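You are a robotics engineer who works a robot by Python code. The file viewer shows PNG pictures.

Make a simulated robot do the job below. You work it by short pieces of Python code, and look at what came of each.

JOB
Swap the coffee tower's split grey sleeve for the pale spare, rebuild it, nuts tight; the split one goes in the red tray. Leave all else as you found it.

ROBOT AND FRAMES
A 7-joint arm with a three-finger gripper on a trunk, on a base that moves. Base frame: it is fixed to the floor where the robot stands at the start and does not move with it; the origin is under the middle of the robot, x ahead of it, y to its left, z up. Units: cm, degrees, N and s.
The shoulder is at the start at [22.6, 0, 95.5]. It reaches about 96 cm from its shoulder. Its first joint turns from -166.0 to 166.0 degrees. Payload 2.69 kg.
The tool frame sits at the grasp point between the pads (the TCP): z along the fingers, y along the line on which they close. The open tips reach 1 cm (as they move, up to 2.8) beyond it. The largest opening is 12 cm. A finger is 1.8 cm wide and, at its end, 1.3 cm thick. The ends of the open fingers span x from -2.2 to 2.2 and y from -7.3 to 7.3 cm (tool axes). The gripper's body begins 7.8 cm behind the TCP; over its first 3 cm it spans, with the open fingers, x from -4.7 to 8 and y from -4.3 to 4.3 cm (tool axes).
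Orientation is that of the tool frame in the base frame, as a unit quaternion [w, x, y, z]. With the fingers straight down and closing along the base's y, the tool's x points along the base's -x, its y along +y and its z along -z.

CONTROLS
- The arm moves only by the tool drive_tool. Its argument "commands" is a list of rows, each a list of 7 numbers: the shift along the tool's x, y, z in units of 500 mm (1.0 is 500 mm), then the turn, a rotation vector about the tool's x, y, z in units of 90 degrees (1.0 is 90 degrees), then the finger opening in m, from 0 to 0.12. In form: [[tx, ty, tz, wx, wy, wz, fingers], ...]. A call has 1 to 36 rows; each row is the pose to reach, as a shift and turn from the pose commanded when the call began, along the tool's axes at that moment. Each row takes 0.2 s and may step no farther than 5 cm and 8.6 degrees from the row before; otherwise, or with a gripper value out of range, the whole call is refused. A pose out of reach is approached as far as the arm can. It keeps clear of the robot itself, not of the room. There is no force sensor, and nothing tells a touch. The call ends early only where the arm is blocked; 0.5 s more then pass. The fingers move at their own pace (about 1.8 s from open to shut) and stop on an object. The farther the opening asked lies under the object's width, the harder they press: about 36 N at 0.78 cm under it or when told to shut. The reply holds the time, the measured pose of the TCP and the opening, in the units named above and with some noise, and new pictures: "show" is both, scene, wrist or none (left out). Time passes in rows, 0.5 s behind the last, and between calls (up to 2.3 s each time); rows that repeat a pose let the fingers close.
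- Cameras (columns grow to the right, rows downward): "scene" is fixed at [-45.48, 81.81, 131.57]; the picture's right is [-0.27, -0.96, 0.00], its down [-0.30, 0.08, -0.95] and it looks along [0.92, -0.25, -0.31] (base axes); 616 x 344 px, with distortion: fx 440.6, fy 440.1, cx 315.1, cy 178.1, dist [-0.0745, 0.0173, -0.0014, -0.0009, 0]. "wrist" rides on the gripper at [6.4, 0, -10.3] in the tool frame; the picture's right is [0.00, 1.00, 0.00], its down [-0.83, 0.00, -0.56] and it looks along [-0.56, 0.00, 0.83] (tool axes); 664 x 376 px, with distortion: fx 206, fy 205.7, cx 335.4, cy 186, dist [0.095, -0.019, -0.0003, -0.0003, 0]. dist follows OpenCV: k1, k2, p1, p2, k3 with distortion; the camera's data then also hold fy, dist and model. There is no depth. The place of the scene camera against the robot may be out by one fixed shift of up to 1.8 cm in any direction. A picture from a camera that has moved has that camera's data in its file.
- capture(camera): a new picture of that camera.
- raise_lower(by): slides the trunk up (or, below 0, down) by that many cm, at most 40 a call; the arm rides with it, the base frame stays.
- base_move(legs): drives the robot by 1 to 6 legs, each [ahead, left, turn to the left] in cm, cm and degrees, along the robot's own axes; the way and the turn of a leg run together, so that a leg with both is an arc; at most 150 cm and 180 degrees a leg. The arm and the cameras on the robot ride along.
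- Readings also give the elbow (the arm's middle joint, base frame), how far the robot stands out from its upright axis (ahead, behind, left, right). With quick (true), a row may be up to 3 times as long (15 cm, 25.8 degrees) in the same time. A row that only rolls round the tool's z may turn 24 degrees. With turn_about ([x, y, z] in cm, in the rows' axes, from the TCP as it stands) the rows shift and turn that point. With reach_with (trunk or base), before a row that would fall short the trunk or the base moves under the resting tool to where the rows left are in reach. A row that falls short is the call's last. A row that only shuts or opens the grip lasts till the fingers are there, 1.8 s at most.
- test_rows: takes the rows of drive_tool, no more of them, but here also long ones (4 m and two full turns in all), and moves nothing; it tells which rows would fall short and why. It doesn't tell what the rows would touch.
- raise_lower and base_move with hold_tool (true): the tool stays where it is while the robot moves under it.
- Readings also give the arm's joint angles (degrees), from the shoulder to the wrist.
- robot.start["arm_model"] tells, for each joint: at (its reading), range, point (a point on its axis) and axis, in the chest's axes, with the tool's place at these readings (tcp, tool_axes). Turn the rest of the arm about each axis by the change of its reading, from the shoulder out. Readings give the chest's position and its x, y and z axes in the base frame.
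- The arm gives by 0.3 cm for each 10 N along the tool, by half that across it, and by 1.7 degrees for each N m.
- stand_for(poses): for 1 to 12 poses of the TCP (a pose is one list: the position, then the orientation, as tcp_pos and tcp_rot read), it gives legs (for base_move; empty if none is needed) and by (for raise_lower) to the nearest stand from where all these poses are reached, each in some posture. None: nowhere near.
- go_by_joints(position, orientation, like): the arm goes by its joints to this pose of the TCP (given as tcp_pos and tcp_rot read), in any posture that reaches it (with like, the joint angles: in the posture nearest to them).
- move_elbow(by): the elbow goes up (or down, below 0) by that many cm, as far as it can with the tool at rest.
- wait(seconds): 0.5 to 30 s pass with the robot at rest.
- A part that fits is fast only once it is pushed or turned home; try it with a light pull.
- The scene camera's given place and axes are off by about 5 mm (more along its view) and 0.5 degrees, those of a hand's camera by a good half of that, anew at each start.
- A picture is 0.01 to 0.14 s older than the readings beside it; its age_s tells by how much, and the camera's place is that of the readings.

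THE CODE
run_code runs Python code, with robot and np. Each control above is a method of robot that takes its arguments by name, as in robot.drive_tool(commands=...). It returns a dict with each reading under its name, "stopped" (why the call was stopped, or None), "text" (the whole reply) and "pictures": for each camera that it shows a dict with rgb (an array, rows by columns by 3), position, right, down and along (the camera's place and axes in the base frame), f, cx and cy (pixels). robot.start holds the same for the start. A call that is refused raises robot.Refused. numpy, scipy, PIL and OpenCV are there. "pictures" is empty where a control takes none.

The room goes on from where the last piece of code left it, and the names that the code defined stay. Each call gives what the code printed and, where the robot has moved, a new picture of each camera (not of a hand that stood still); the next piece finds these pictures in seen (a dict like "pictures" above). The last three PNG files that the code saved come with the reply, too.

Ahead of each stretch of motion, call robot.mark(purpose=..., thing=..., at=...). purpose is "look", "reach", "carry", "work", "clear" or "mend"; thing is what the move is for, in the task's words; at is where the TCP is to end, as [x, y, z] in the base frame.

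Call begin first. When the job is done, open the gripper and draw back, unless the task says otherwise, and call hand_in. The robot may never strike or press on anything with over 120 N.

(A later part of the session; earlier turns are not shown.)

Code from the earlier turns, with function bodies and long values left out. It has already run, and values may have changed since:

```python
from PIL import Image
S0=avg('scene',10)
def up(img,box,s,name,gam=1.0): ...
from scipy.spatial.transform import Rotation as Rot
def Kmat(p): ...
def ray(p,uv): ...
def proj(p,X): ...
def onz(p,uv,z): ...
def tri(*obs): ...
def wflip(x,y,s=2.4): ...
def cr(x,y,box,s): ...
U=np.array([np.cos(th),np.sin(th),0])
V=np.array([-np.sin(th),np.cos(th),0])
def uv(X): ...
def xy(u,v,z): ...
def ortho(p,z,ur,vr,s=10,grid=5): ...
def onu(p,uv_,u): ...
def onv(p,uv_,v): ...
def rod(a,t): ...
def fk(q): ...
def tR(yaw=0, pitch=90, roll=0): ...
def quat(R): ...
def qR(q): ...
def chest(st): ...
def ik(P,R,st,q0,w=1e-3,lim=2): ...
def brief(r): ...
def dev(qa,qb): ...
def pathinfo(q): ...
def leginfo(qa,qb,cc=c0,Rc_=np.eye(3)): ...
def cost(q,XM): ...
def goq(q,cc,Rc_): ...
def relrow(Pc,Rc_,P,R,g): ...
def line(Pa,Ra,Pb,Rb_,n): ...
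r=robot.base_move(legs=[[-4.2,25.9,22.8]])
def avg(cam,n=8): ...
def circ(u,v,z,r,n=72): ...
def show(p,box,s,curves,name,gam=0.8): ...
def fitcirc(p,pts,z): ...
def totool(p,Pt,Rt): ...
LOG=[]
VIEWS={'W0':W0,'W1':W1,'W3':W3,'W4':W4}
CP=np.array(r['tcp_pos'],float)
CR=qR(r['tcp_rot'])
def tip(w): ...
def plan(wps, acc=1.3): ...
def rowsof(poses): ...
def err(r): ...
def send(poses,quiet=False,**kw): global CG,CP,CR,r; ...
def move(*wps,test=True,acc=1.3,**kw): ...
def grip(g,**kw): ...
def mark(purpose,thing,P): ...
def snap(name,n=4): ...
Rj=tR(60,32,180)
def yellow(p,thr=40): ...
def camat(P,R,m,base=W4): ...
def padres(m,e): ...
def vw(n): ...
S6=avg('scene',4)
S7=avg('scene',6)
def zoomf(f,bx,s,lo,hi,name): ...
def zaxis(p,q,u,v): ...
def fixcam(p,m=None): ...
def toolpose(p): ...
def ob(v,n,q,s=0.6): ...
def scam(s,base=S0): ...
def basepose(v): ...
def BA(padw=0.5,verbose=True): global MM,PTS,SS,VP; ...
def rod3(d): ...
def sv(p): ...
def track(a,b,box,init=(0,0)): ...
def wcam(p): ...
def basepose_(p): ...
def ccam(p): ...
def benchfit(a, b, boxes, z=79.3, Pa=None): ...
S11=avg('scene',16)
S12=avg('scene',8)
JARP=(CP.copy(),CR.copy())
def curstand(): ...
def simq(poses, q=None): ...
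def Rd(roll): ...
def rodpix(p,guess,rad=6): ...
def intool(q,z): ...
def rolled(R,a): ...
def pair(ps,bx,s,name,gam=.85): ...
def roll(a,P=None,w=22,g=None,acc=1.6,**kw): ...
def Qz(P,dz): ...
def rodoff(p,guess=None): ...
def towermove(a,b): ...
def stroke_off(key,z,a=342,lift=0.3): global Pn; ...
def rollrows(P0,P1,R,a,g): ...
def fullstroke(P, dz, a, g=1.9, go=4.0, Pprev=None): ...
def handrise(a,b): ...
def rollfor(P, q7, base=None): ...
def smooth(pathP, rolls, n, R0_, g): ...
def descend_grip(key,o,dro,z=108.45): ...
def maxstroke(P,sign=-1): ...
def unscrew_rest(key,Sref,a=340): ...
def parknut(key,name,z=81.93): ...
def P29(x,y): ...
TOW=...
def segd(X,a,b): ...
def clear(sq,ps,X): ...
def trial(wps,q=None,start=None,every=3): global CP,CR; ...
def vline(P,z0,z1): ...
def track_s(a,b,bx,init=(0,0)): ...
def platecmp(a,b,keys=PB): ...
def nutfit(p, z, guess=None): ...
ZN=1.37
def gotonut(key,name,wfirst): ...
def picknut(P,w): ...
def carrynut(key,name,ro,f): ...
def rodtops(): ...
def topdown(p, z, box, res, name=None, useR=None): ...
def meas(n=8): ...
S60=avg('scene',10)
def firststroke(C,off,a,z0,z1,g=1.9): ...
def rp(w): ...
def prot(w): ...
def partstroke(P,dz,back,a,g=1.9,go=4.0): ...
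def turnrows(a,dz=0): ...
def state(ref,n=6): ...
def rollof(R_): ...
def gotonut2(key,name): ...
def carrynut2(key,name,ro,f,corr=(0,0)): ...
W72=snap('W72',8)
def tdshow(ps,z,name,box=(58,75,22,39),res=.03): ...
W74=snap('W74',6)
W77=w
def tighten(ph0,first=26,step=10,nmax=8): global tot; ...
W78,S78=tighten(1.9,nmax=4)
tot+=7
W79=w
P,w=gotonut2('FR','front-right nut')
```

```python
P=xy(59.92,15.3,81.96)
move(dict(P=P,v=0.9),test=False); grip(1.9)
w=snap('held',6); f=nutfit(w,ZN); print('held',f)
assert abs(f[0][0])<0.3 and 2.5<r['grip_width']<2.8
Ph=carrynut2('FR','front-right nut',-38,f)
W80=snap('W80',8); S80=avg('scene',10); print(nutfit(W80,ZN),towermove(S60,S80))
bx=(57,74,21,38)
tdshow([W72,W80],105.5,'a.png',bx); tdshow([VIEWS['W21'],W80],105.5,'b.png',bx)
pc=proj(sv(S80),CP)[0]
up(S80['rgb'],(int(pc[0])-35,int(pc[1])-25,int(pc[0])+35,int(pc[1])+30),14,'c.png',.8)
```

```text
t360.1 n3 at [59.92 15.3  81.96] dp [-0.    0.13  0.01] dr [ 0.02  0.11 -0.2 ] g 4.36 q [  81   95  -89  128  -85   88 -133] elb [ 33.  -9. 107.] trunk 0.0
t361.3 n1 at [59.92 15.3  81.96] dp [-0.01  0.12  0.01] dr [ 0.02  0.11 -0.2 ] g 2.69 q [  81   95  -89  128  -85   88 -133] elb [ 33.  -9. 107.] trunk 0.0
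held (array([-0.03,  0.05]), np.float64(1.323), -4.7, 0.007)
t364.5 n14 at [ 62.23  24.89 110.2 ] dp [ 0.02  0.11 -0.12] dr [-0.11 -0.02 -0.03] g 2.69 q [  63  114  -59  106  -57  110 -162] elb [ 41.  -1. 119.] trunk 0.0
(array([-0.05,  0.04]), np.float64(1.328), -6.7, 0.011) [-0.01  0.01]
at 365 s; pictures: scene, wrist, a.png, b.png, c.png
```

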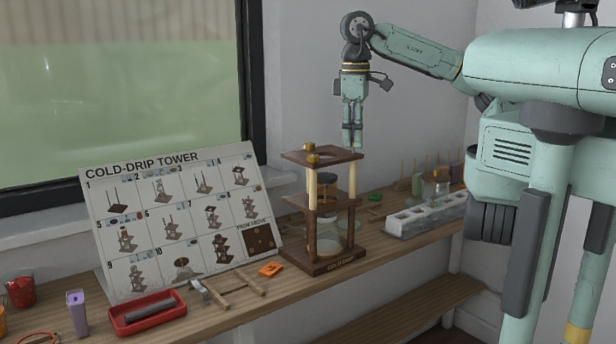

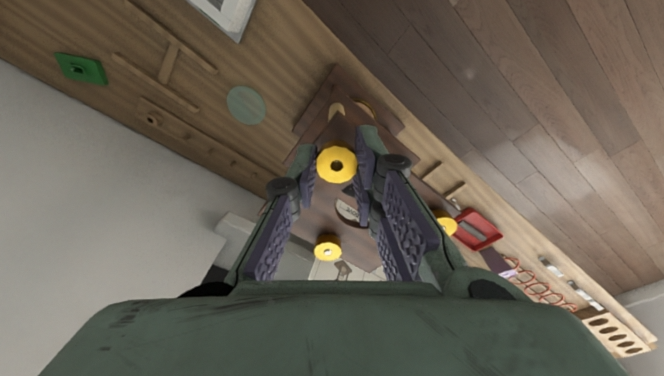

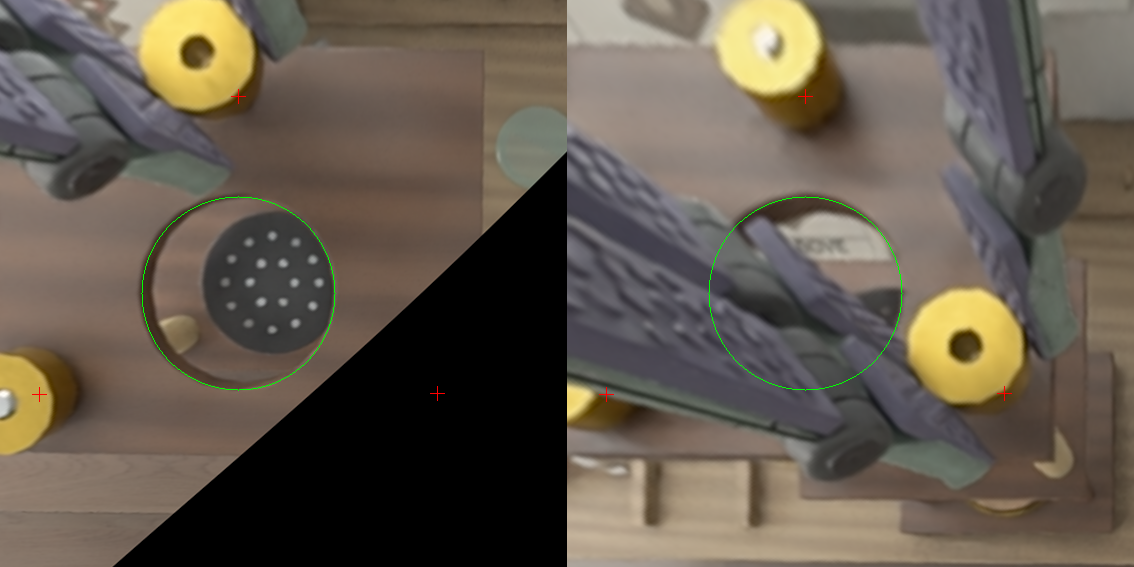

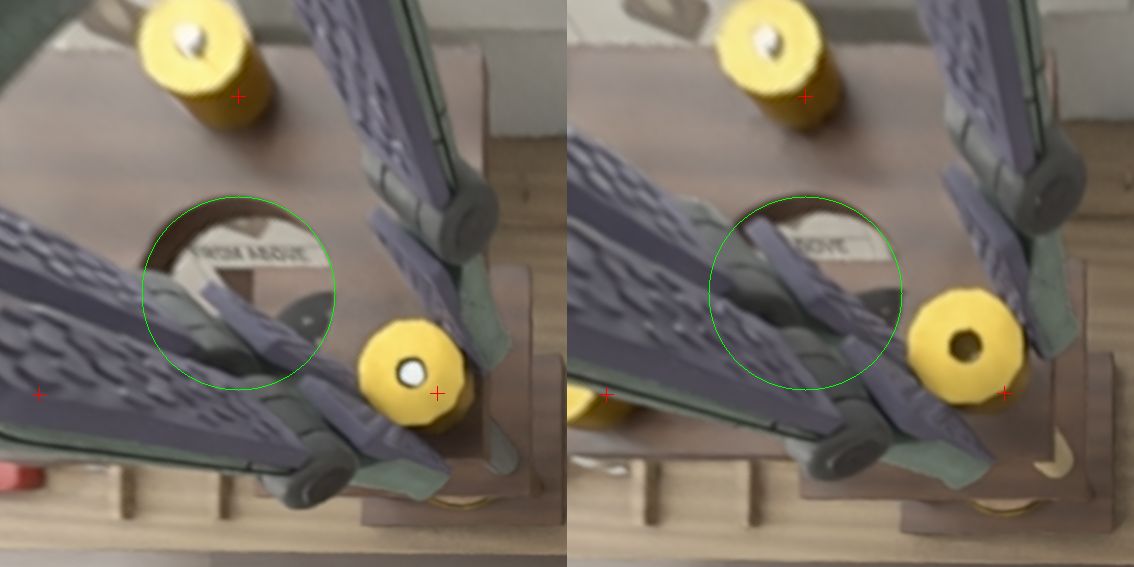

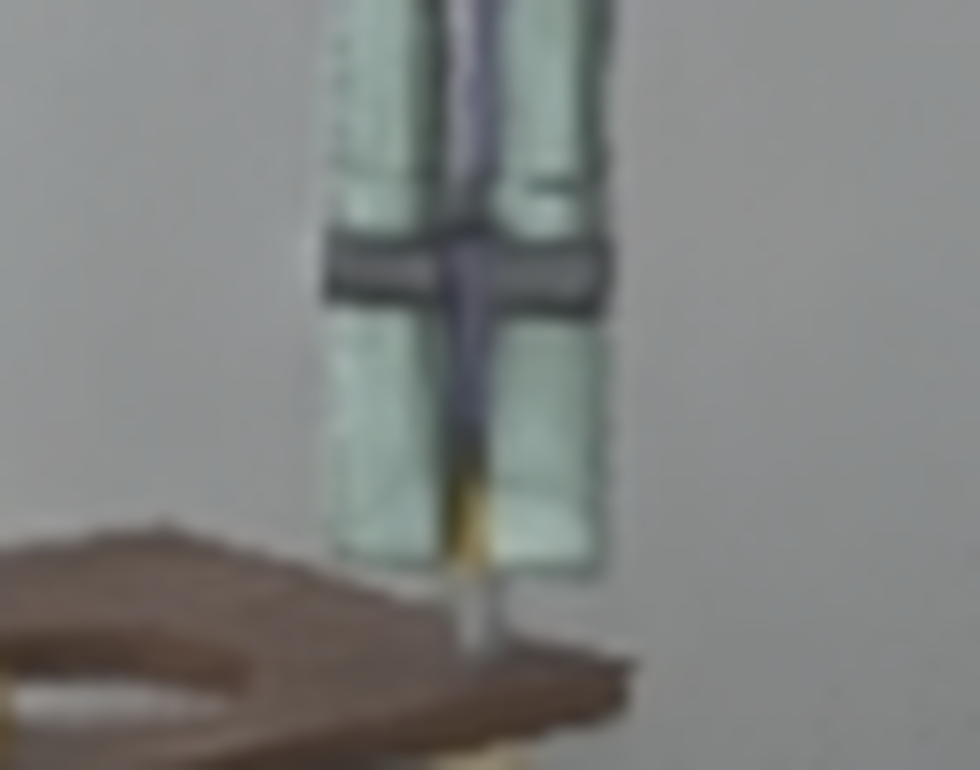

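```python
move(dict(P=xy(62.23,24.84,109.5),v=0.3),test=False)
W81=snap('W81',6); S81=avg('scene',8); hr=handrise(S80,S81); print(hr,nutfit(W81,ZN),towermove(S60,S81))
if hr<-0.5 and err(r)[0][2]<0.2:
    move(dict(P=xy(62.23,24.85,108.68),v=0.3),test=False)
W82=snap('W82',6); S82=avg('scene',8); print(handrise(S81,S82),prot(W82),towermove(S60,S82))
pair([W81,W82,W74],(310,143,360,193),7,'a.png',.7)
```

```text
t365.4 n3 at [ 62.23  24.84 109.5 ] dp [0.06 0.14 0.03] dr [-0.11 -0.02 -0.03] g 2.69 q [  63  113  -60  107  -58  110 -162] elb [ 41.  -1. 119.] trunk 0.0
-0.726 (array([-0.05,  0.05]), np.float64(1.329), -6.8, 0.011) [-0.02  0.01]
t366.2 n3 at [ 62.23  24.85 108.68] dp [-0.01  0.04  0.28] dr [-0.24  0.08 -0.03] g 2.69 q [  63  112  -60  108  -58  109 -162] elb [ 41.  -1. 119.] trunk 0.0
-0.535 (array([-0.05,  0.05]), np.float64(1.327), -5.9, 0.01, 'rod-nut px', array([-0.02, -2.75])) [-0.01  0.  ]
at 366 s; pictures: scene, wrist, a.png
```

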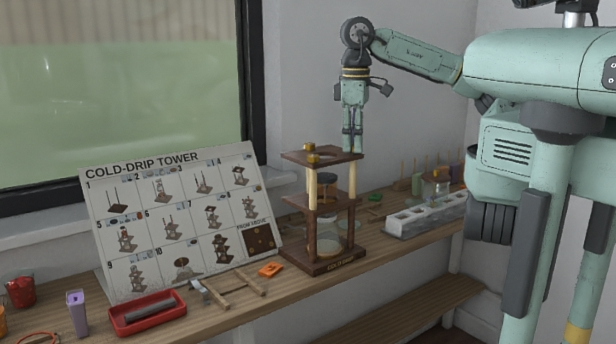

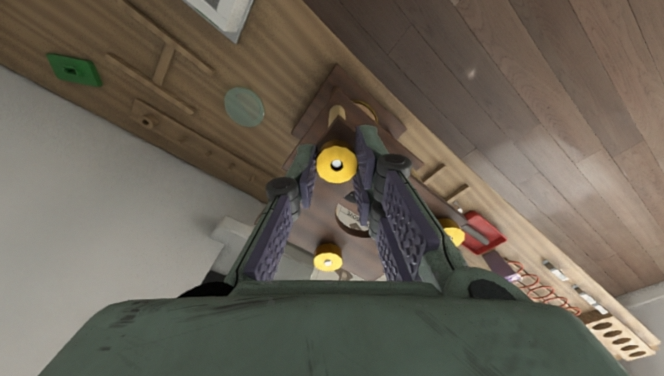

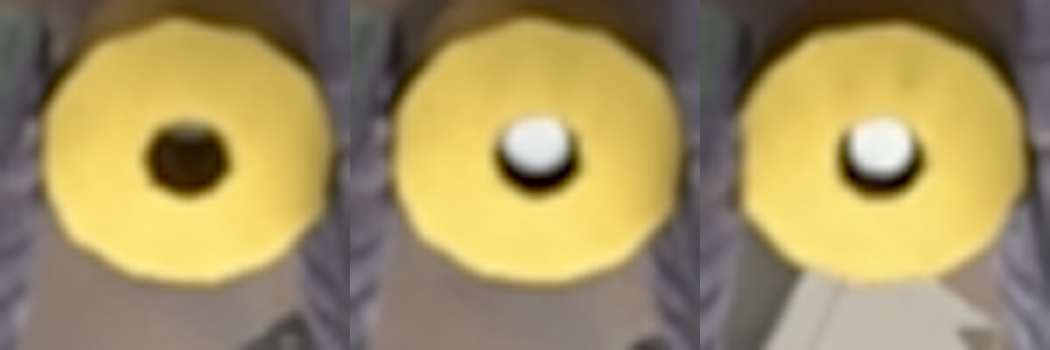

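```python
C=xy(62.23,24.88,108.7)
a=min(maxstroke(CP,+1),334); print(a)
mark('work','screw the front-right nut down',Qz(C,-0.2))
firststroke(C,(-0.02,0),a,108.68,108.63); tot=a
w,s,p,tm=state(S60); W83=w
if p[5][1]>-2.35 and np.abs(tm).max()<0.2:
    C=xy(62.23,24.89,108.74)
    fullstroke(C,-0.09,338,Pprev=CP.copy()); tot+=338
    w,s,p,tm=state(S60); print(tot)
W84=w
pair([W82,W83,W84],(310,143,360,193),7,'a.png',.7)
```

```text
334
t369.8 n16 at [ 62.22  24.86 108.63] dp [0.05 0.13 0.31] dr [-0.21 -0.08  0.28] g 2.63 q [ 69 122 -66 108 -52 100 165] elb [ 37.   0. 124.] trunk 0.0
(array([-0.04,  0.05]), np.float64(1.325), -6.9, 0.009, 'rod-nut px', array([-0.16, -2.  ])) tower [-0.01  0.02]
t378.5 n35 at [ 62.23  24.89 108.65] dp [0.09 0.06 0.04] dr [-0.04  0.11 -0.2 ] g 2.6 q [ 69 122 -66 108 -52 100 166] elb [ 37.   0. 124.] trunk 0.0
(array([-0.09,  0.01]), np.float64(1.339), -1.7, 0.016, 'rod-nut px', array([ 0.03, -1.  ])) tower [-0.    0.03]
672
at 378 s; pictures: scene, wrist, a.png
```

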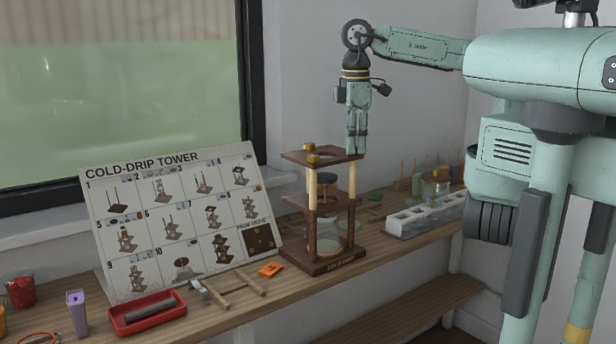

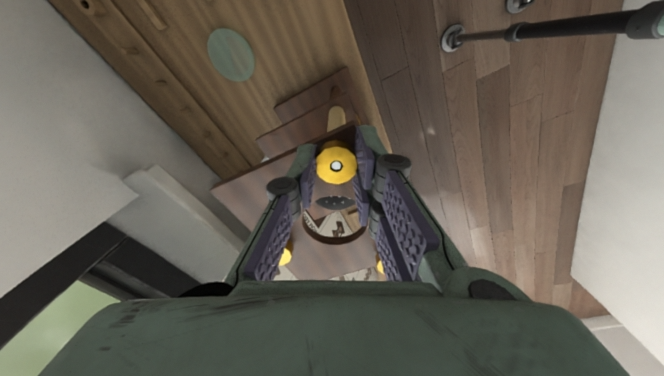

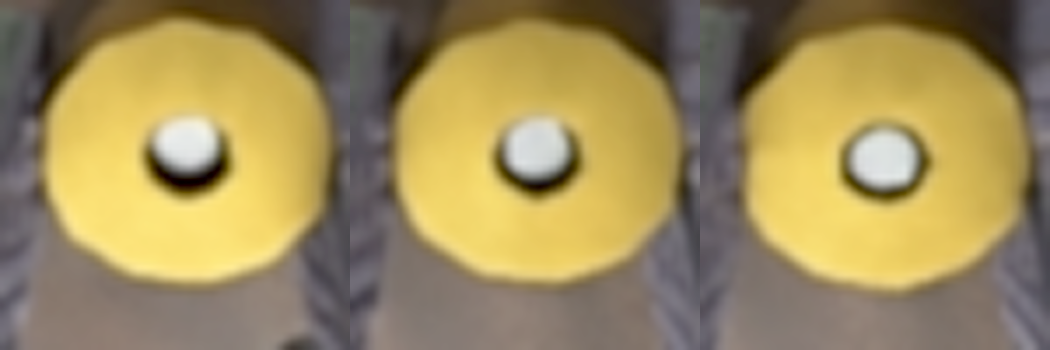

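```python
for z in (108.66,108.58):
    C=xy(62.24,24.90,z)
    fullstroke(C,-0.09,338,Pprev=CP.copy()); tot+=338
    w,s,p,tm=state(S60); print(tot)
    if np.abs(tm).max()>0.2: break
W85=w; p85=p
for i,L in enumerate(LOG[:22]):
    R_=L[1]; print(i,uv(L[0]),'z',np.round(uv(R_[:,2]),2),'x',np.round(uv(R_[:,0]),2),L[2],L[5],np.round(L[6]).astype(int))
```

```text
t387.5 n35 at [ 62.24  24.9  108.57] dp [ 0.15 -0.01 -0.04] dr [ 0.25 -0.03 -0.29] g 2.65 q [ 69 122 -66 108 -52 100 166] elb [ 37.  -0. 124.] trunk 0.0
(array([0.05, 0.06]), np.float64(1.327), 5.5, 0.016, 'rod-nut px', array([ 0.11, -0.37])) tower [-0.01  0.02]
1010
t396.7 n35 at [ 62.24  24.9  108.49] dp [ 0.08  0.09 -0.07] dr [-0.12  0.32 -0.04] g 2.65 q [ 69 122 -66 108 -52 100 166] elb [ 38.  -0. 124.] trunk 0.0
(array([-0.02,  0.02]), np.float64(1.328), 9.7, 0.009, 'rod-nut px', array([-0.07,  0.56])) tower [-0.01  0.02]
1348
0 [ 62.61  26.54 112.21] z [ 0.42  0.73 -0.53] x [0.26 0.46 0.85] 11 11.01 [ 93  98 -58 124 -43  57 -24]
1 [ 64.86  30.41 109.47] z [ 0.42  0.73 -0.53] x [0.26 0.46 0.85] 10 9.99 [ 89 100 -64 127 -47  48 -21]
2 [ 64.86  30.41 109.47] z [ 0.42  0.73 -0.53] x [0.26 0.46 0.85] 7.3 8.52 [ 89 100 -64 127 -47  48 -21]
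3 [ 64.86  30.41 114.47] z [ 0.42  0.73 -0.53] x [0.26 0.46 0.85] 7.3 8.52 [ 87 103 -58 122 -43  53 -20]
4 [62.53 -9.39 92.62] z [ 0.6   0.6  -0.53] x [0.37 0.37 0.85] 7.3 8.52 [106  74 -71  90 -56  81 -62]
5 [62.53 -9.39 90.  ] z [ 0.6   0.6  -0.53] x [0.37 0.37 0.85] 7.3 8.52 [106  71 -72  90 -57  80 -63]
6 [62.53 -9.39 89.75] z [ 0.6   0.6  -0.53] x [0.37 0.37 0.85] 7.3 8.52 [106  71 -72  90 -57  80 -63]
7 [62.53 -9.39 89.9 ] z [ 0.6   0.6  -0.53] x [0.37 0.37 0.85] 10.2 10.23 [106  71 -72  90 -57  80 -64]
8 [ 62.09  25.13 111.5 ] z [ 0.  0. -1.] x [-0.26 -0.97 -0.  ] 4.6 4.56 [ 67 122 -63 104 -51 104 156]
9 [ 62.01  25.05 108.45] z [ 0.  0. -1.] x [-0.45 -0.89 -0.  ] 4.6 4.56 [ 68 119 -64 109 -53 102 169]
10 [ 62.01  25.05 108.45] z [ 0.  0. -1.] x [-0.45 -0.89 -0.  ] 1.9 2.62 [ 68 119 -64 109 -54 102 169]
11 [ 62.01  25.05 108.45] z [ 0.  0. -1.] x [ 0.31 -0.95 -0.  ] 1.9 2.62 [ 62 111 -59 109 -59 110 130]
12 [ 62.12  25.05 108.65] z [ 0.  0. -1.] x [0.21 0.98 0.  ] 1.9 2.62 [ 62 111 -59 108 -59 110 -20]
13 [ 62.12  25.05 109.05] z [ 0.  0. -1.] x [-0.69 -0.72 -0.  ] 1.9 2.62 [  60  108  -58  108  -60  113 -167]
14 [ 62.12  25.05 108.55] z [ 0.  0. -1.] x [-0.69 -0.72 -0.  ] 4.0 4.0 [  60  108  -58  108  -60  113 -167]
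15 [ 62.12  25.05 108.55] z [ 0.  0. -1.] x [-0.36 -0.93 -0.  ] 4.0 4.0 [ 68 121 -65 108 -52 100 162]
16 [ 62.17  24.84 108.55] z [ 0.  0. -1.] x [-0.36 -0.93 -0.  ] 1.9 2.64 [ 69 121 -65 108 -52 100 161]
17 [ 62.17  24.84 108.85] z [ 0.  0. -1.] x [-0.69 -0.72 -0.  ] 1.9 2.64 [  61  108  -57  108  -61  113 -167]
18 [ 62.17  24.84 108.62] z [ 0.  0. -1.] x [-0.69 -0.72 -0.  ] 4.0 3.98 [  61  108  -57  108  -61  113 -167]
19 [ 62.17  24.84 108.62] z [ 0.  0. -1.] x [-0.44 -0.9  -0.  ] 4.0 3.98 [ 69 122 -66 108 -52 100 166]
20 [ 62.22  24.9  108.62] z [ 0.  0. -1.] x [-0.44 -0.9  -0.  ] 1.9 2.59 [ 69 122 -66 108 -52 100 166]
21 [ 62.22  24.9  108.92] z [ 0.  0. -1.] x [-0.69 -0.72 -0.  ] 1.9 2.59 [  60  108  -57  108  -61  114 -167]
at 397 s; pictures: scene, wrist
```

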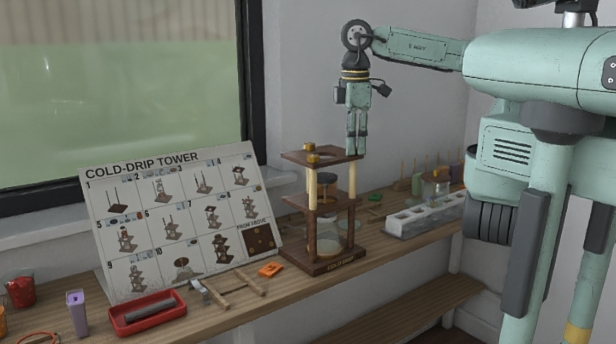

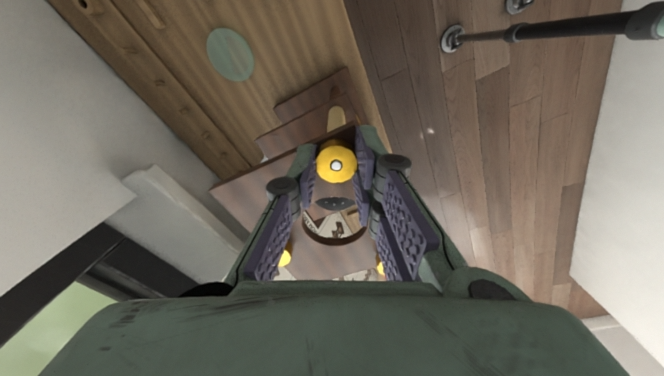

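```python
C=xy(62.24,24.90,108.5)
partstroke(C,-0.03,287,118); tot+=118
w,s,p,tm=state(S60,10); print(tot,err(r)[1][2])
ph0=p[2]
for i in range(5):
    if err(r)[1][2]>1.05 or np.abs(tm).max()>0.2: break
    a=12 if err(r)[1][2]<0.6 else 6
    send(turnrows(a)); tot+=a
    w,s,p,tm=state(S60,10); print(tot,'lag',round(((ph0-p[2]+6)%30)-6,1),'twist',err(r)[1][2])
W86,S86=w,s
pair([W85,W86],(305,138,365,198),8,'a.png',.6)
```

```text
t403.8 n26 at [ 62.24  24.9  108.47] dp [-0.05  0.11  0.03] dr [0.05 0.25 0.07] g 2.65 q [ 66 117 -63 108 -55 104   0] elb [ 39.  -1. 121.] trunk 0.0
(array([0.02, 0.07]), np.float64(1.3), -2.2, 0.009, 'rod-nut px', array([-0.51, -3.85])) tower [-0.04  0.01]
1466 0.07052638173856787
t404.6 n2 at [ 62.24  24.9  108.47] dp [0.15 0.25 0.05] dr [ 0.13 -0.1   0.21] g 2.61 q [ 66 116 -62 108 -55 105  12] elb [ 40.  -1. 121.] trunk 0.0
(array([-0.06,  0.03]), np.float64(1.303), 10.8, 0.009, 'rod-nut px', array([-0.63, -3.75])) tower [-0.03  0.01]
1478 lag 17.0 twist 0.21076627565668812
t405.4 n2 at [ 62.24  24.9  108.47] dp [0.08 0.09 0.09] dr [-0.    0.    0.66] g 2.61 q [ 66 117 -63 108 -55 104  24] elb [ 39.  -1. 121.] trunk 0.0
(array([-0.09,  0.  ]), np.float64(1.306), 6.4, 0.023, 'rod-nut px', array([-0.72, -3.91])) tower [-0.02  0.01]
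1490 lag 21.4 twist 0.6638798663132206
t406.1 n2 at [ 62.24  24.9  108.47] dp [0.07 0.06 0.09] dr [ 0.11 -0.23  0.97] g 2.61 q [ 67 118 -64 108 -54 103  28] elb [ 39.  -1. 122.] trunk 0.0
(array([-0.07, -0.  ]), np.float64(1.311), 5.9, 0.021, 'rod-nut px', array([-0.66, -3.83])) tower [-0.01  0.01]
1496 lag 21.9 twist 0.9732826863526829
t406.8 n2 at [ 62.24  24.9  108.47] dp [0.09 0.06 0.09] dr [-0.01 -0.11  0.95] g 2.61 q [ 66 116 -62 108 -56 105  36] elb [ 40.  -1. 121.] trunk 0.0
(array([-0.07, -0.  ]), np.float64(1.311), 6.0, 0.023, 'rod-nut px', array([-0.7 , -3.72])) tower [-0.02  0.01]
1502 lag 21.8 twist 0.949799515128042
t407.4 n2 at [ 62.24  24.9  108.47] dp [ 0.1  -0.03  0.15] dr [-0.24 -0.09  1.  ] g 2.69 q [ 66 118 -63 108 -55 104  41] elb [ 39.  -1. 122.] trunk 0.0
(array([ 0.01, -0.  ]), np.float64(1.316), 2.3, 0.019, 'rod-nut px', array([-1.48, -3.69])) tower [-0.03  0.02]
1508 lag -4.5 twist 1.0037741607798198
at 407 s; pictures: scene, wrist, a.png
```

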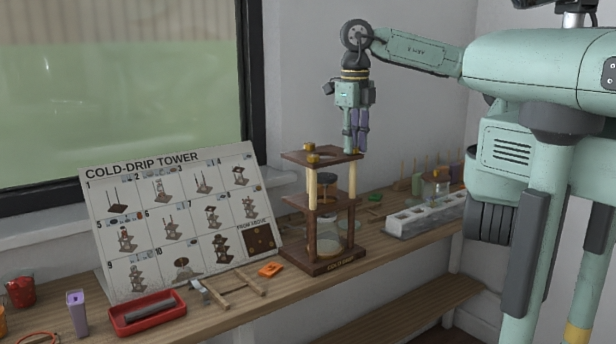

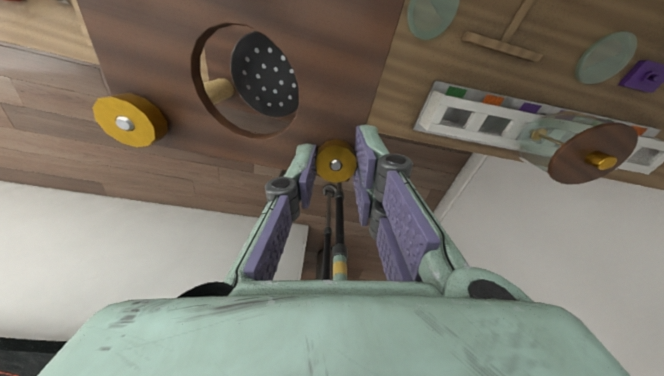

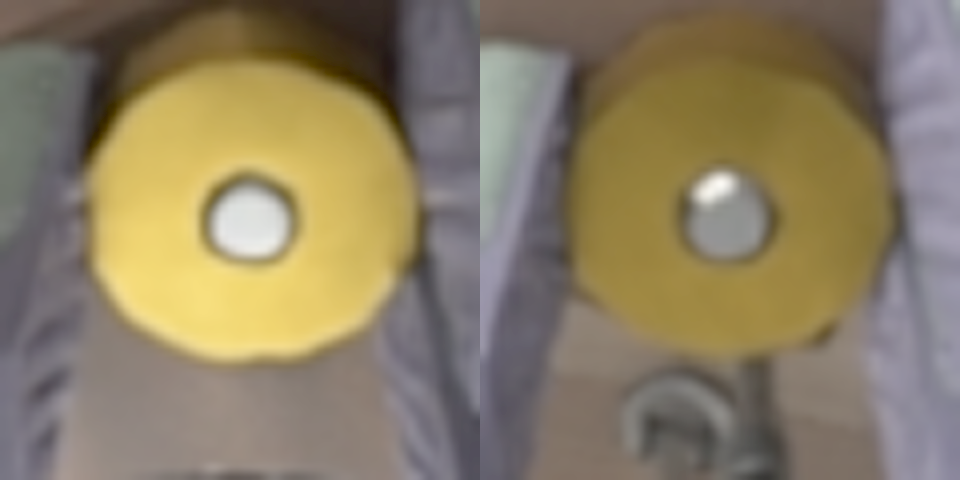

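```python
print(rollof(CR)); 
for k in ('W5','W6','W7','W8','W9','W10','W11'):
    p=VIEWS[k]; print(k,uv(p['CP']),np.round(uv(p['tcp'])-uv(p['CP']),2),p['g'])
ims=[VIEWS[k]['rgb'] for k in ('W5','W6','W7','W9','W10','W11')]
Image.fromarray(np.vstack([np.hstack(ims[0:2]),np.hstack(ims[2:4]),np.hstack(ims[4:6])])).save('a.png')
Sn=avg('scene',12)
pair([S12,Sn],(400,150,470,230),8,'b.png',.7)
print(track(S12,Sn,(420,165,452,205)))
pair([S0,S6,S7],(275,85,385,200),4,'c.png',.8)
```

```text
168.99999999999997
W5 [ 62.61  26.54 112.21] [ 0.13  0.08 -0.16] 11.01
W6 [ 64.86  30.41 109.47] [-0.05 -0.    0.09] 8.52
W7 [ 64.86  30.41 114.47] [ 0.11  0.03 -0.19] 8.52
W8 [62.53 -9.39 92.62] [0.1  0.08 0.07] 8.52
W9 [62.53 -9.39 90.  ] [ 0.06  0.08 -0.03] 8.52
W10 [62.53 -9.39 89.75] [-0.16  0.02  0.16] 8.52
W11 [62.53 -9.39 89.9 ] [-0.09  0.1  -0.03] 10.23
(array([ 0.04, -0.  ], dtype=float32), 0.877)
at 407 s; pictures: a.png, b.png, c.png
```

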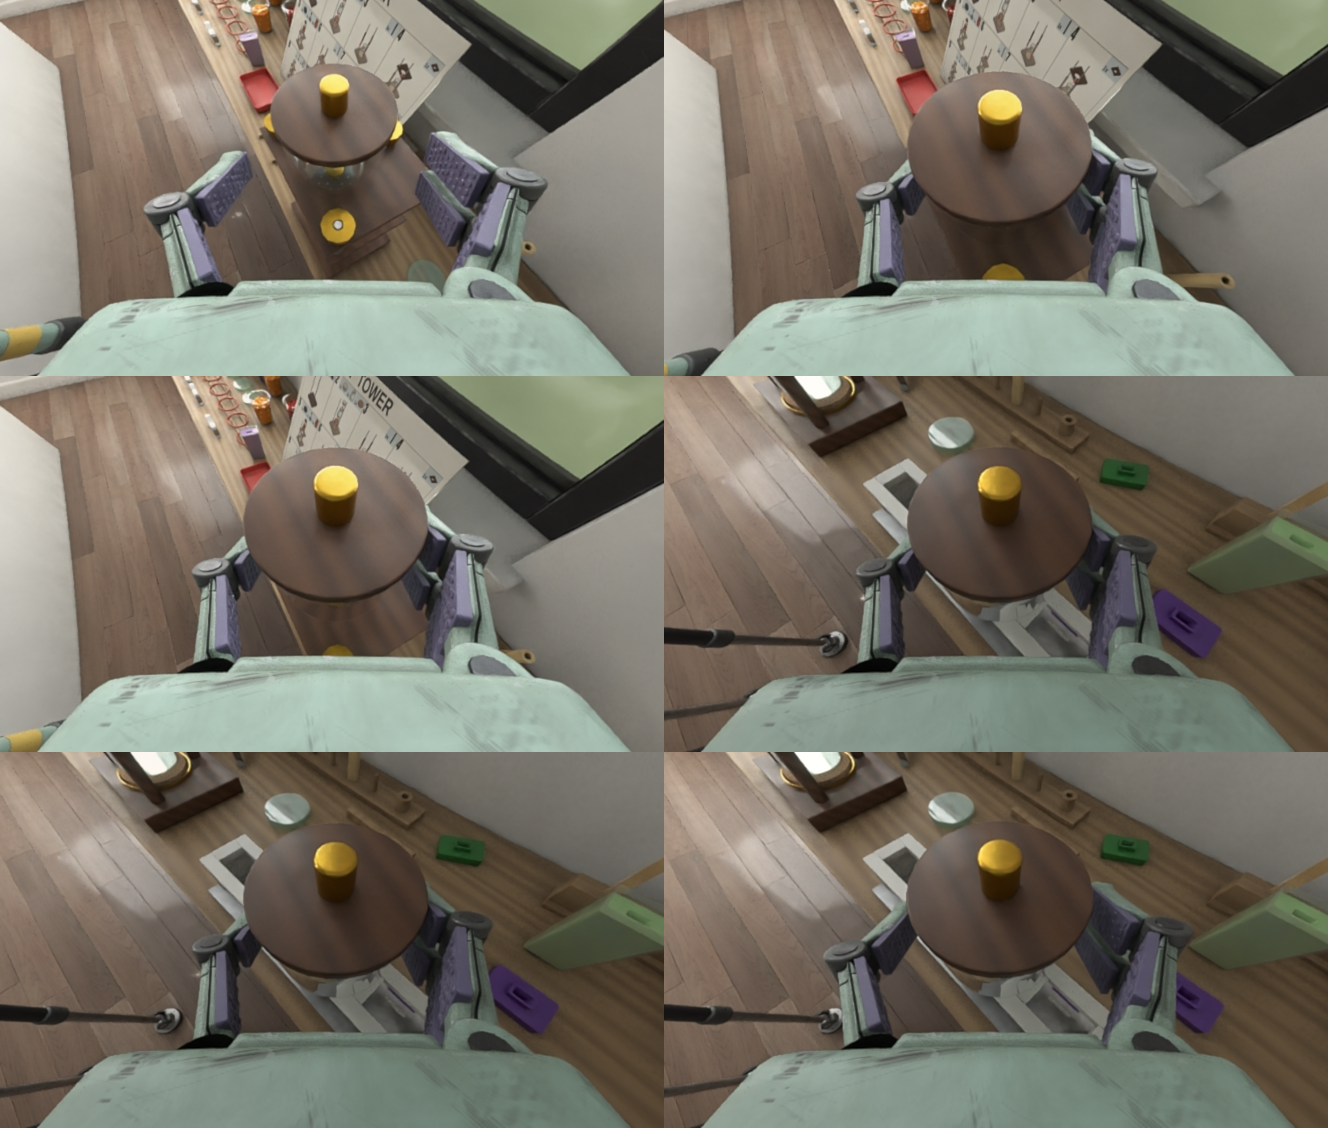

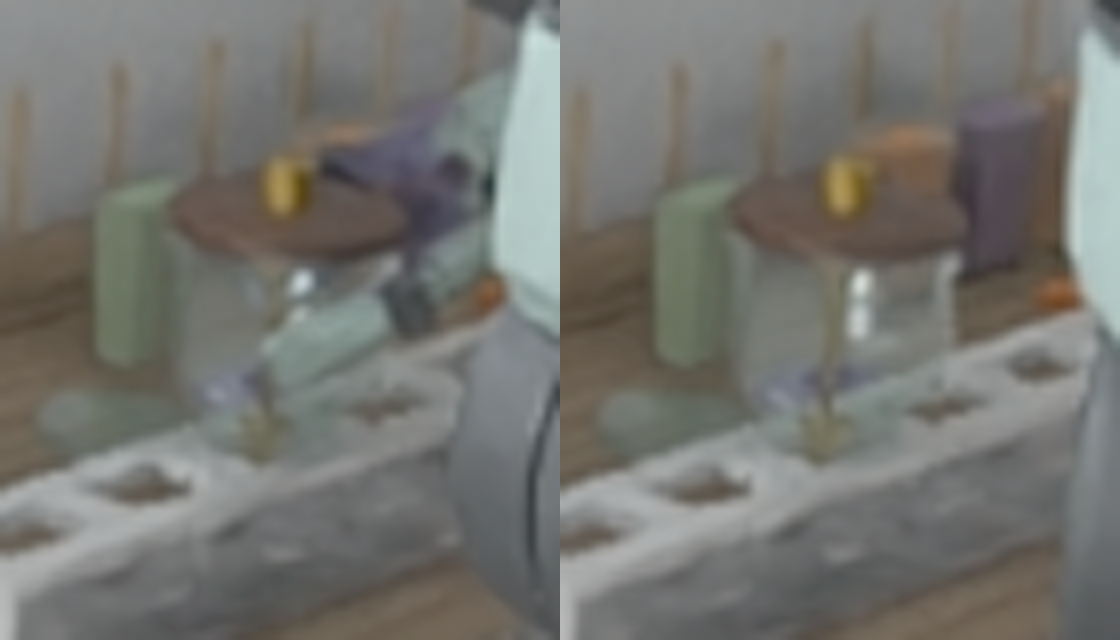

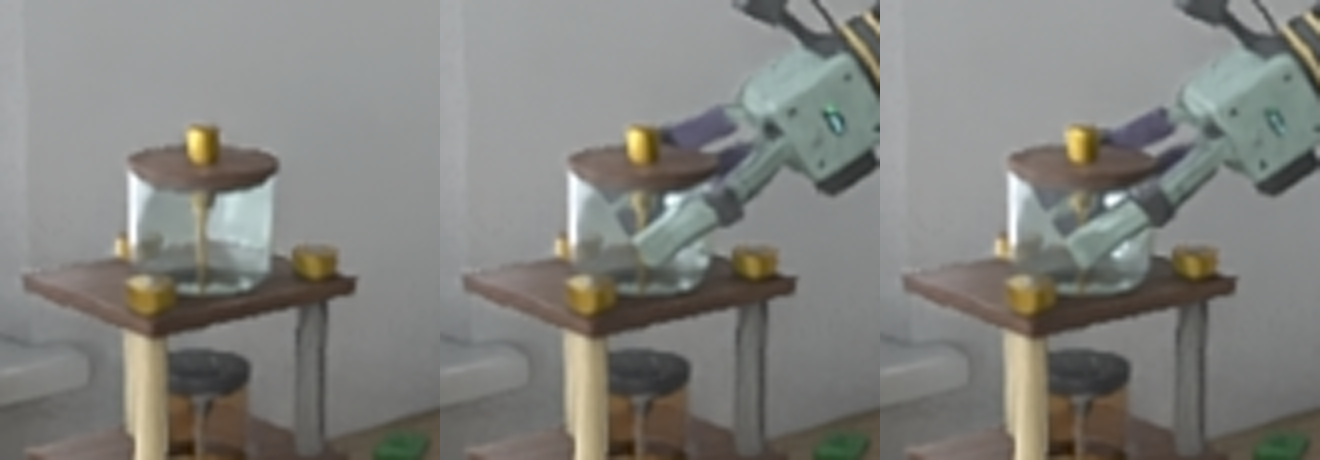

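```python
PJ,RJ=JARP; zt=RJ[:,2]; print(uv(PJ),uv(zt))
def slerp(A_,B_,s): return A_@Rot.from_rotvec(Rot.from_matrix(A_.T@B_).as_rotvec()*s).as_matrix()
top=CP.copy(); top[2]=111.8
wps=[dict(P=top,v=2.0,b=0.8),dict(P=xy(58,12,111.5),R=slerp(CR,RJ,.35),b=6,g=4.3),dict(P=xy(54.5,-12,104),R=slerp(CR,RJ,.85),b=6,g=10.6),dict(P=PJ-10.5*zt,R=RJ,b=3),dict(P=PJ-4*zt,v=2.0)]
ps,sq=trial(wps,every=2)
idx=np.unique(np.round(np.linspace(0,len(ps)-1,min(36,len(ps)))).astype(int))
print(robot.test_rows(commands=rowsof([ps[i] for i in idx]))['text'])
# gap between the hand's outline and the jar along the path
J=xy(63.0,-8.8,0)
hand=np.array([[x,y,z] for x in (-2.2,2.2) for y in (-6.6,-5.3,5.3,6.6) for z in (-6,-3,0,2.5)]+[[x,y,z] for x in (-4.7,0,8) for y in (-4.3,0,4.3) for z in (-7.8,-11)])
for P_,R_,g in ps[6:]:
    H=P_+hand@R_.T; d=np.hypot(*(H-J)[:,:2].T)-4.5; dz=H[:,2]-93.3
    print(np.round(uv(P_),1),g,round(float(np.min(np.where(dz>0,np.hypot(np.maximum(d,0),dz),d))),1),'zmin',round(H[:,2].min(),1))
```

```text
[62.53 -9.39 89.9 ] [ 0.6   0.6  -0.53]
   [ 62.2  24.9 109.4] [ 67 118 -63 107 -54 104  41] elb [ 39.  -1. 122.] 0.0
   [ 61.5  22.7 111.7] [ 71 117 -58 107 -54 106  37] elb [ 37.  -2. 122.] 0.0
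   [ 59.1  15.3 111.5] [ 84 105 -49 113 -59 104  24] elb [ 30.  -7. 115.] 0.0
   [ 57.4   7.6 110.1] [ 93  91 -44 114 -64 104   7] elb [ 25.  -9. 107.] 0.0
   [ 56.3   0.  107.8] [ 98  80 -43 110 -67 105 -11] elb [ 21.  -9. 100.] 0.0
   [ 55.2  -7.6 105.3] [100  73 -41  99 -69 107 -29] elb [20. -9. 95.] 0.0
   [ 55.3 -13.6 100.3] [ 99  66 -41  87 -70 108 -48] elb [21. -8. 92.] 0.0
   [ 57.4 -14.4  94.5] [ 97  60 -42  83 -73 106 -58] elb [22. -6. 88.] 0.0
   [ 59.7 -12.2  92.4] [ 96  57 -44  87 -75 103 -57] elb [23. -5. 86.] 0.0
   [ 60.1 -11.8  92. ] [ 96  57 -44  87 -75 102 -56] elb [23. -5. 86.] 0.0
rows 18 clear tower [26.1 18.2  6.9] sheet [49.5 33.3 25.9] jar [28.2 15.9  3.9]
every row is in reach
[ 57.4   7.6 110.1] 10.6 14.6 zmin 106.4
[ 56.8   3.8 108.9] 10.6 12.3 zmin 105.2
[ 56.3   0.  107.8] 10.6 10.7 zmin 104.0
[ 55.7  -3.8 106.6] 10.6 9.5 zmin 102.8
[ 55.2  -7.6 105.3] 10.6 8.4 zmin 101.6
[ 54.9 -11.  103.4] 10.6 7.2 zmin 99.8
[ 55.3 -13.6 100.3] 10.6 5.8 zmin 96.9
[ 56.1 -14.9  96.8] 10.6 5.1 zmin 93.5
[ 57.4 -14.4  94.5] 10.6 3.0 zmin 91.3
[ 58.6 -13.3  93.4] 10.6 1.6 zmin 90.2
[ 59.7 -12.2  92.4] 10.6 0.9 zmin 89.2
[ 60.1 -11.8  92. ] 10.6 0.8 zmin 88.8
at 407 s; pictures: scene, wrist
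```

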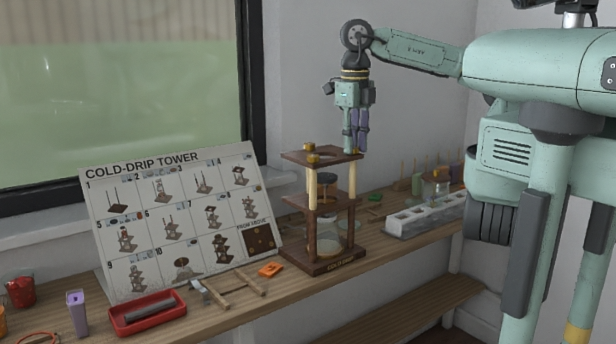

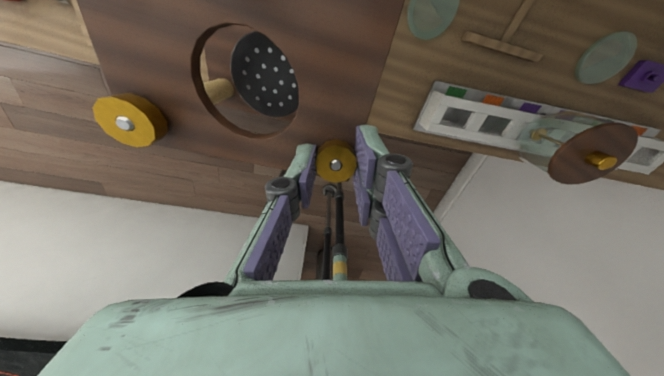

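```python
c=sv(Sn)
for px in [(470,60),(466,150),(459,260)]:
    o,d=ray(c,np.array(px,float)); o_=uv(o); d_=np.array([d@U,d@V,d[2]])
    print(px,[np.round(o_+d_*(u-o_[0])/d_[0],1) for u in (85,90,95,100)])
print('bench back edge',uv(onz(c,np.array([380.,188.]),79.0)))
Wn=snap('tmp',4); cw=ccam(Wn)
for px in [(470,152),(440,215)]:
    print(px,'on floor',uv(onz(cw,np.array(px,float),0.0)))
for (q,pts,e),p in zip(sq[8:],ps[8:]): print(np.round(pts[5]),np.round(pts[3]))
```

```text
(470, 60) [array([ 85. , -55.2, 123.4]), array([ 90., -63., 123.]), array([ 95. , -70.8, 122.5]), array([100. , -78.7, 122.1])]
(466, 150) [array([ 85. , -58.8,  88.3]), array([ 90. , -66.8,  86. ]), array([ 95. , -74.8,  83.7]), array([100. , -82.8,  81.4])]
(459, 260) [array([ 85. , -63.3,  37.3]), array([ 90. , -71.6,  32.3]), array([ 95. , -79.8,  27.3]), array([100. , -88.1,  22.4])]
bench back edge [ 92.62 -17.72  79.  ]
(470, 152) on floor [ 30.44 -64.14   0.  ]
(440, 215) on floor [-20.08 -70.72   0.  ]
[ 46.  -8. 127.] [ 21.  -9. 100.]
[ 44. -13. 125.] [21. -9. 97.]
[ 43. -18. 122.] [20. -9. 95.]
[ 42. -23. 119.] [20. -8. 94.]
[ 42. -26. 114.] [21. -8. 92.]
[ 42. -29. 110.] [21. -7. 90.]
[ 43. -29. 107.] [22. -6. 88.]
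[ 45. -27. 106.] [22. -6. 87.]
[ 46. -26. 105.] [23. -5. 86.]
[ 46. -26. 105.] [23. -5. 86.]
at 407 s; pictures: none, as the robot has not moved
```

```python
mark('clear','front-right nut',Qz(CP,3.3))
grip(4.3)
mark('reach','water jar on the white rack',PJ)
move(*wps)
W87=snap('W87',6); S87=avg('scene',8)
pair([W87,VIEWS['W11']],(130,20,540,300),1.6,'a.png',.8)
pair([S87,S11],(380,120,480,240),6,'b.png',.7)
```

```text
t408.6 n1 at [ 62.24  24.9  108.47] dp [ 0.09 -0.03  0.15] dr [-0.11  0.01 -0.08] g 4.28 q [ 66 118 -63 108 -55 104  42] elb [ 39.  -1. 122.] trunk 0.0
t412.7 n18 at [ 60.13 -11.79  92.02] dp [ 0.1  -0.06  0.06] dr [-0.24  0.16  0.02] g 10.58 q [100  61 -53  87 -70  97 -58] elb [21. -6. 88.] trunk 0.0
at 413 s; pictures: scene, wrist, a.png, b.png
```

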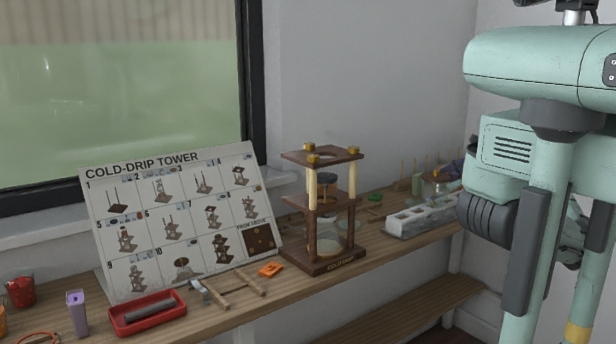

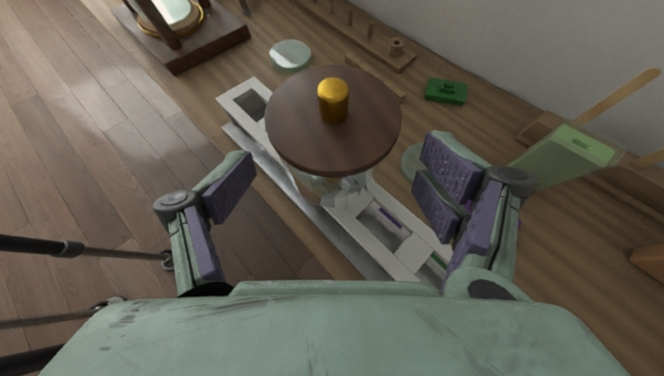

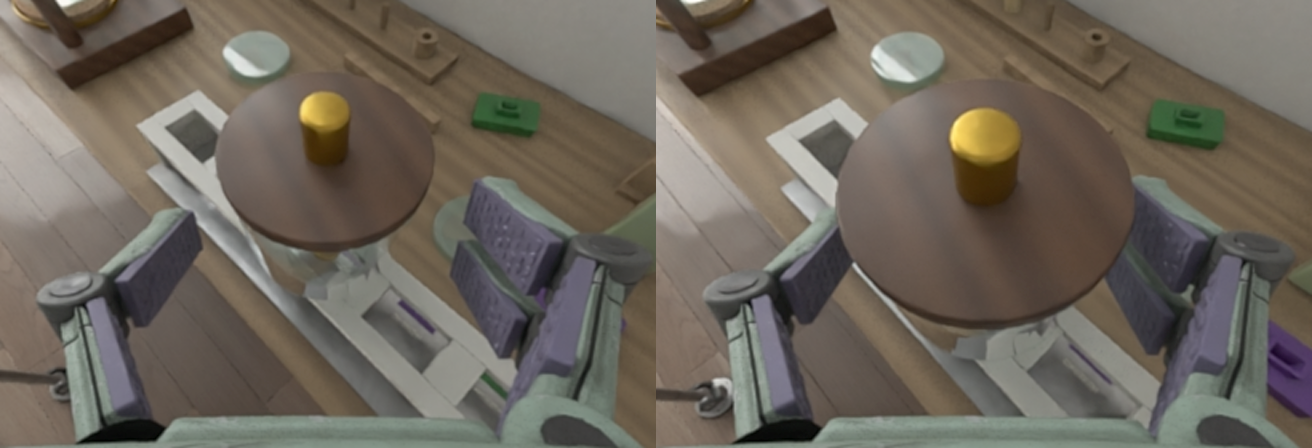

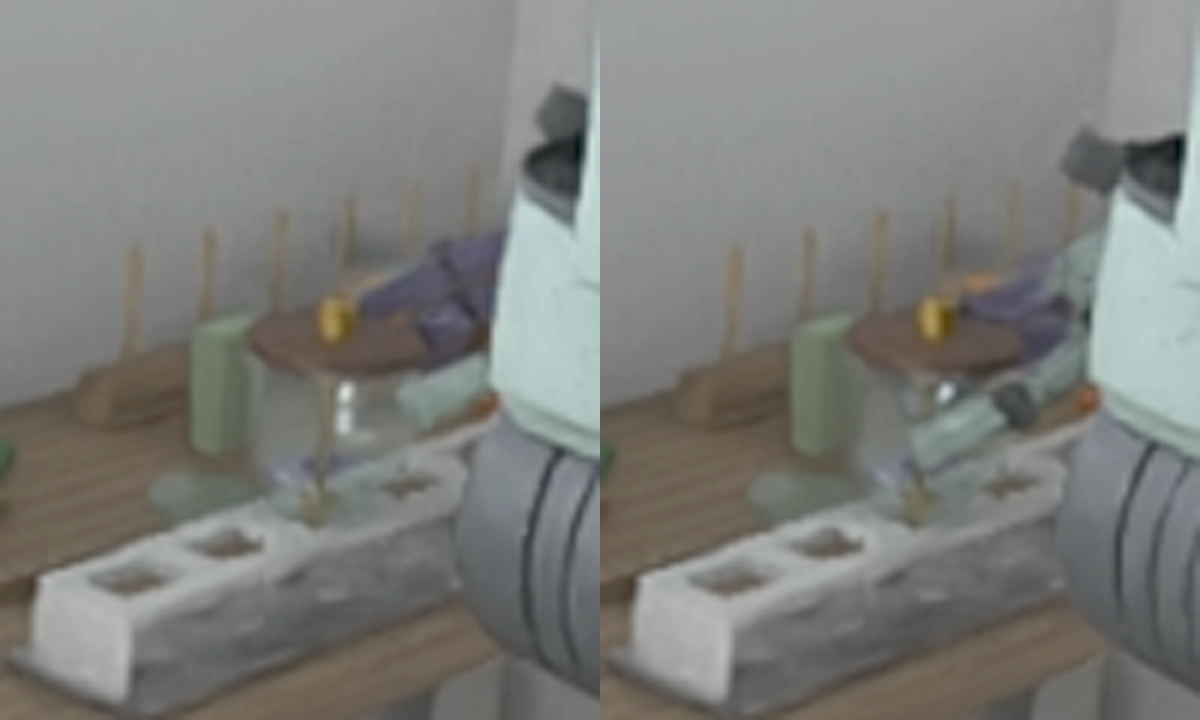

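```python
Pg=PJ-0.08*RJ[:,1]
move(dict(P=Pg,v=1.3))
W88=snap('W88',4)
bx=(290,70,380,160)
d=track(VIEWS['W11'],W88,(305,85,365,150)); print('knob shift px',d)
if np.abs(d[0]).max()<7:
    grip(7.3)
W89=snap('W89',6); S89=avg('scene',8)
for k in ('W6','W7','W9'): print(k,track(VIEWS[k],W89,(305,85,365,150)))
pair([W89,VIEWS['W7']],(180,40,500,280),2,'a.png',.8)
```

```text
t413.9 n4 at [62.47 -9.33 89.9 ] dp [-0.01  0.07  0.07] dr [-0.26  0.25  0.05] g 10.58 q [100  58 -55  91 -72  93 -57] elb [22. -5. 87.] trunk 0.0
knob shift px (array([0.26, 3.88], dtype=float32), 0.998)
t414.8 n1 at [62.47 -9.33 89.9 ] dp [0.1  0.04 0.13] dr [-0.26  0.25  0.05] g 8.52 q [100  58 -55  90 -72  94 -57] elb [22. -5. 86.] trunk 0.0
W6 (array([-0.61,  1.21], dtype=float32), 0.847)
W7 (array([-0.61,  1.29], dtype=float32), 0.847)
W9 (array([ 0.3 , -0.13], dtype=float32), 0.997)
at 415 s; pictures: scene, wrist, a.png
```

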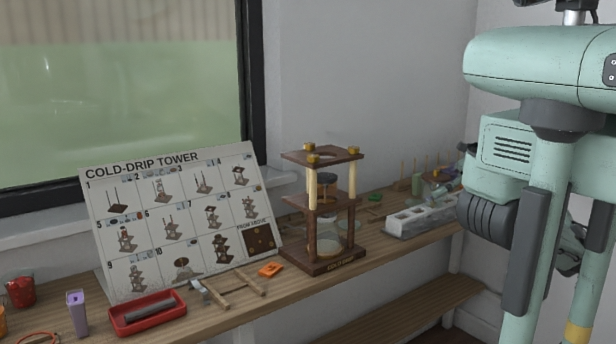

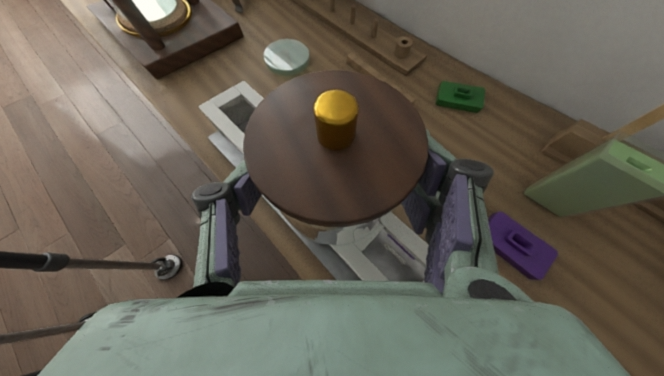

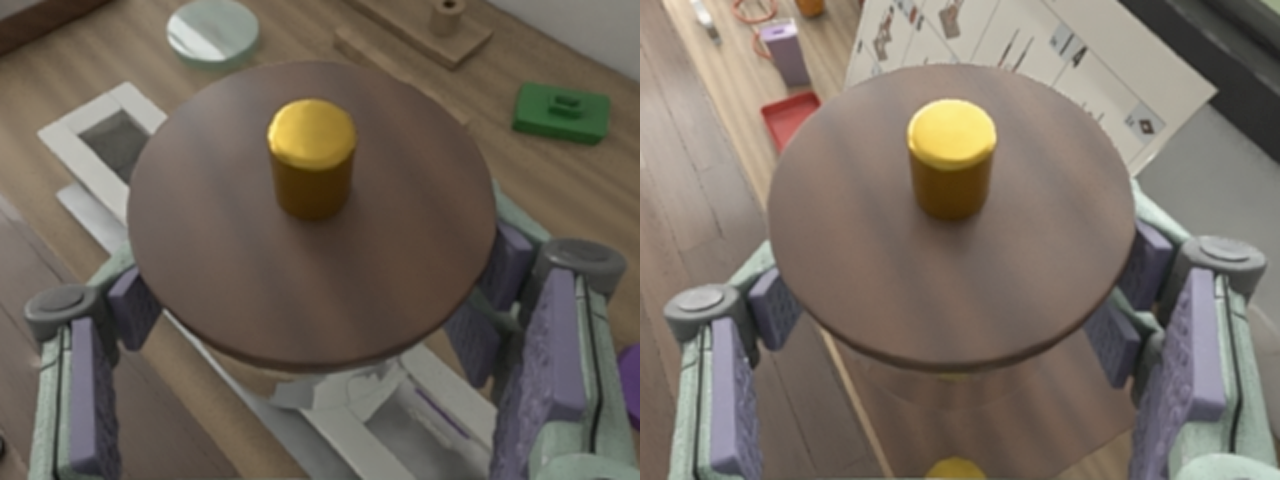

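```python
Pj2=xy(64.91,30.23,109.47)
wps=[dict(P=Qz(CP,2.0),v=1.0),dict(P=Qz(CP,13),b=6,v=3.5),dict(P=xy(64,10,116),R=slerp(RJ,Rj,.55),b=7,v=3.8),dict(P=Qz(Pj2,6.6),R=Rj,b=2.0,v=3.2),dict(P=Qz(Pj2,3.2),v=1.2)]
ps,sq=trial(wps,every=2)
idx=np.unique(np.round(np.linspace(0,len(ps)-1,min(36,len(ps)))).astype(int))
print(robot.test_rows(commands=rowsof([ps[i] for i in idx]))['text'])
ps2=[(Pj2,Rj,7.3)]; s2=simq(ps2,sq[-1][0]); print(np.round(s2[0][0]),np.round(s2[0][1]),clear(s2,ps2,TOW))
```

```text
[62.5 -9.3 90.7] [ 99  59 -55  91 -72  93 -56] elb [21. -5. 87.] 0.0
   [62.5 -9.3 93.1] [ 99  61 -53  90 -70  94 -54] elb [22. -6. 88.] 0.0
   [62.5 -9.2 99.2] [ 97  67 -50  89 -66  95 -50] elb [23. -8. 92.] 0.0
   [ 62.8  -5.7 105.3] [ 95  72 -47  93 -62  94 -43] elb [24. -9. 95.] 0.0
   [ 63.2   0.5 109.6] [ 92  75 -45  99 -59  92 -35] elb [25. -9. 97.] 0.0
   [ 63.7   6.8 113.6] [ 89  79 -43 103 -57  88 -27] elb [ 27.  -9. 100.] 0.0
   [ 64.1  13.3 115.7] [ 86  82 -43 108 -56  84 -21] elb [ 29.  -9. 102.] 0.0
   [ 64.4  19.7 116. ] [ 82  84 -44 114 -56  78 -15] elb [ 31.  -9. 103.] 0.0
   [ 64.7  26.  116.1] [ 78  87 -45 118 -58  73  -9] elb [ 34.  -8. 104.] 0.0
   [ 64.9  30.2 114.6] [ 75  88 -48 122 -61  69  -6] elb [ 35.  -8. 105.] 0.0
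   [ 64.9  30.2 112.7] [ 76  85 -50 124 -63  68  -6] elb [ 35.  -8. 103.] 0.0
rows 21 clear tower [27.6 16.4  5.5] sheet [49.3 39.2 27.9] jar [18.5 12.8  0.3]
every row is in reach
[ 78.  82. -53. 127. -65.  66.  -7.] [[ 24.  26. 114.]
 [ 24.  26. 104.]
 [ 26.  16. 102.]
 [ 34.  -8. 101.]
 [ 42.  -3. 108.]
 [ 55.  13. 122.]
 [ 58.  18. 118.]] [27.7 14.   2.5]
at 415 s; pictures: scene, wrist
```

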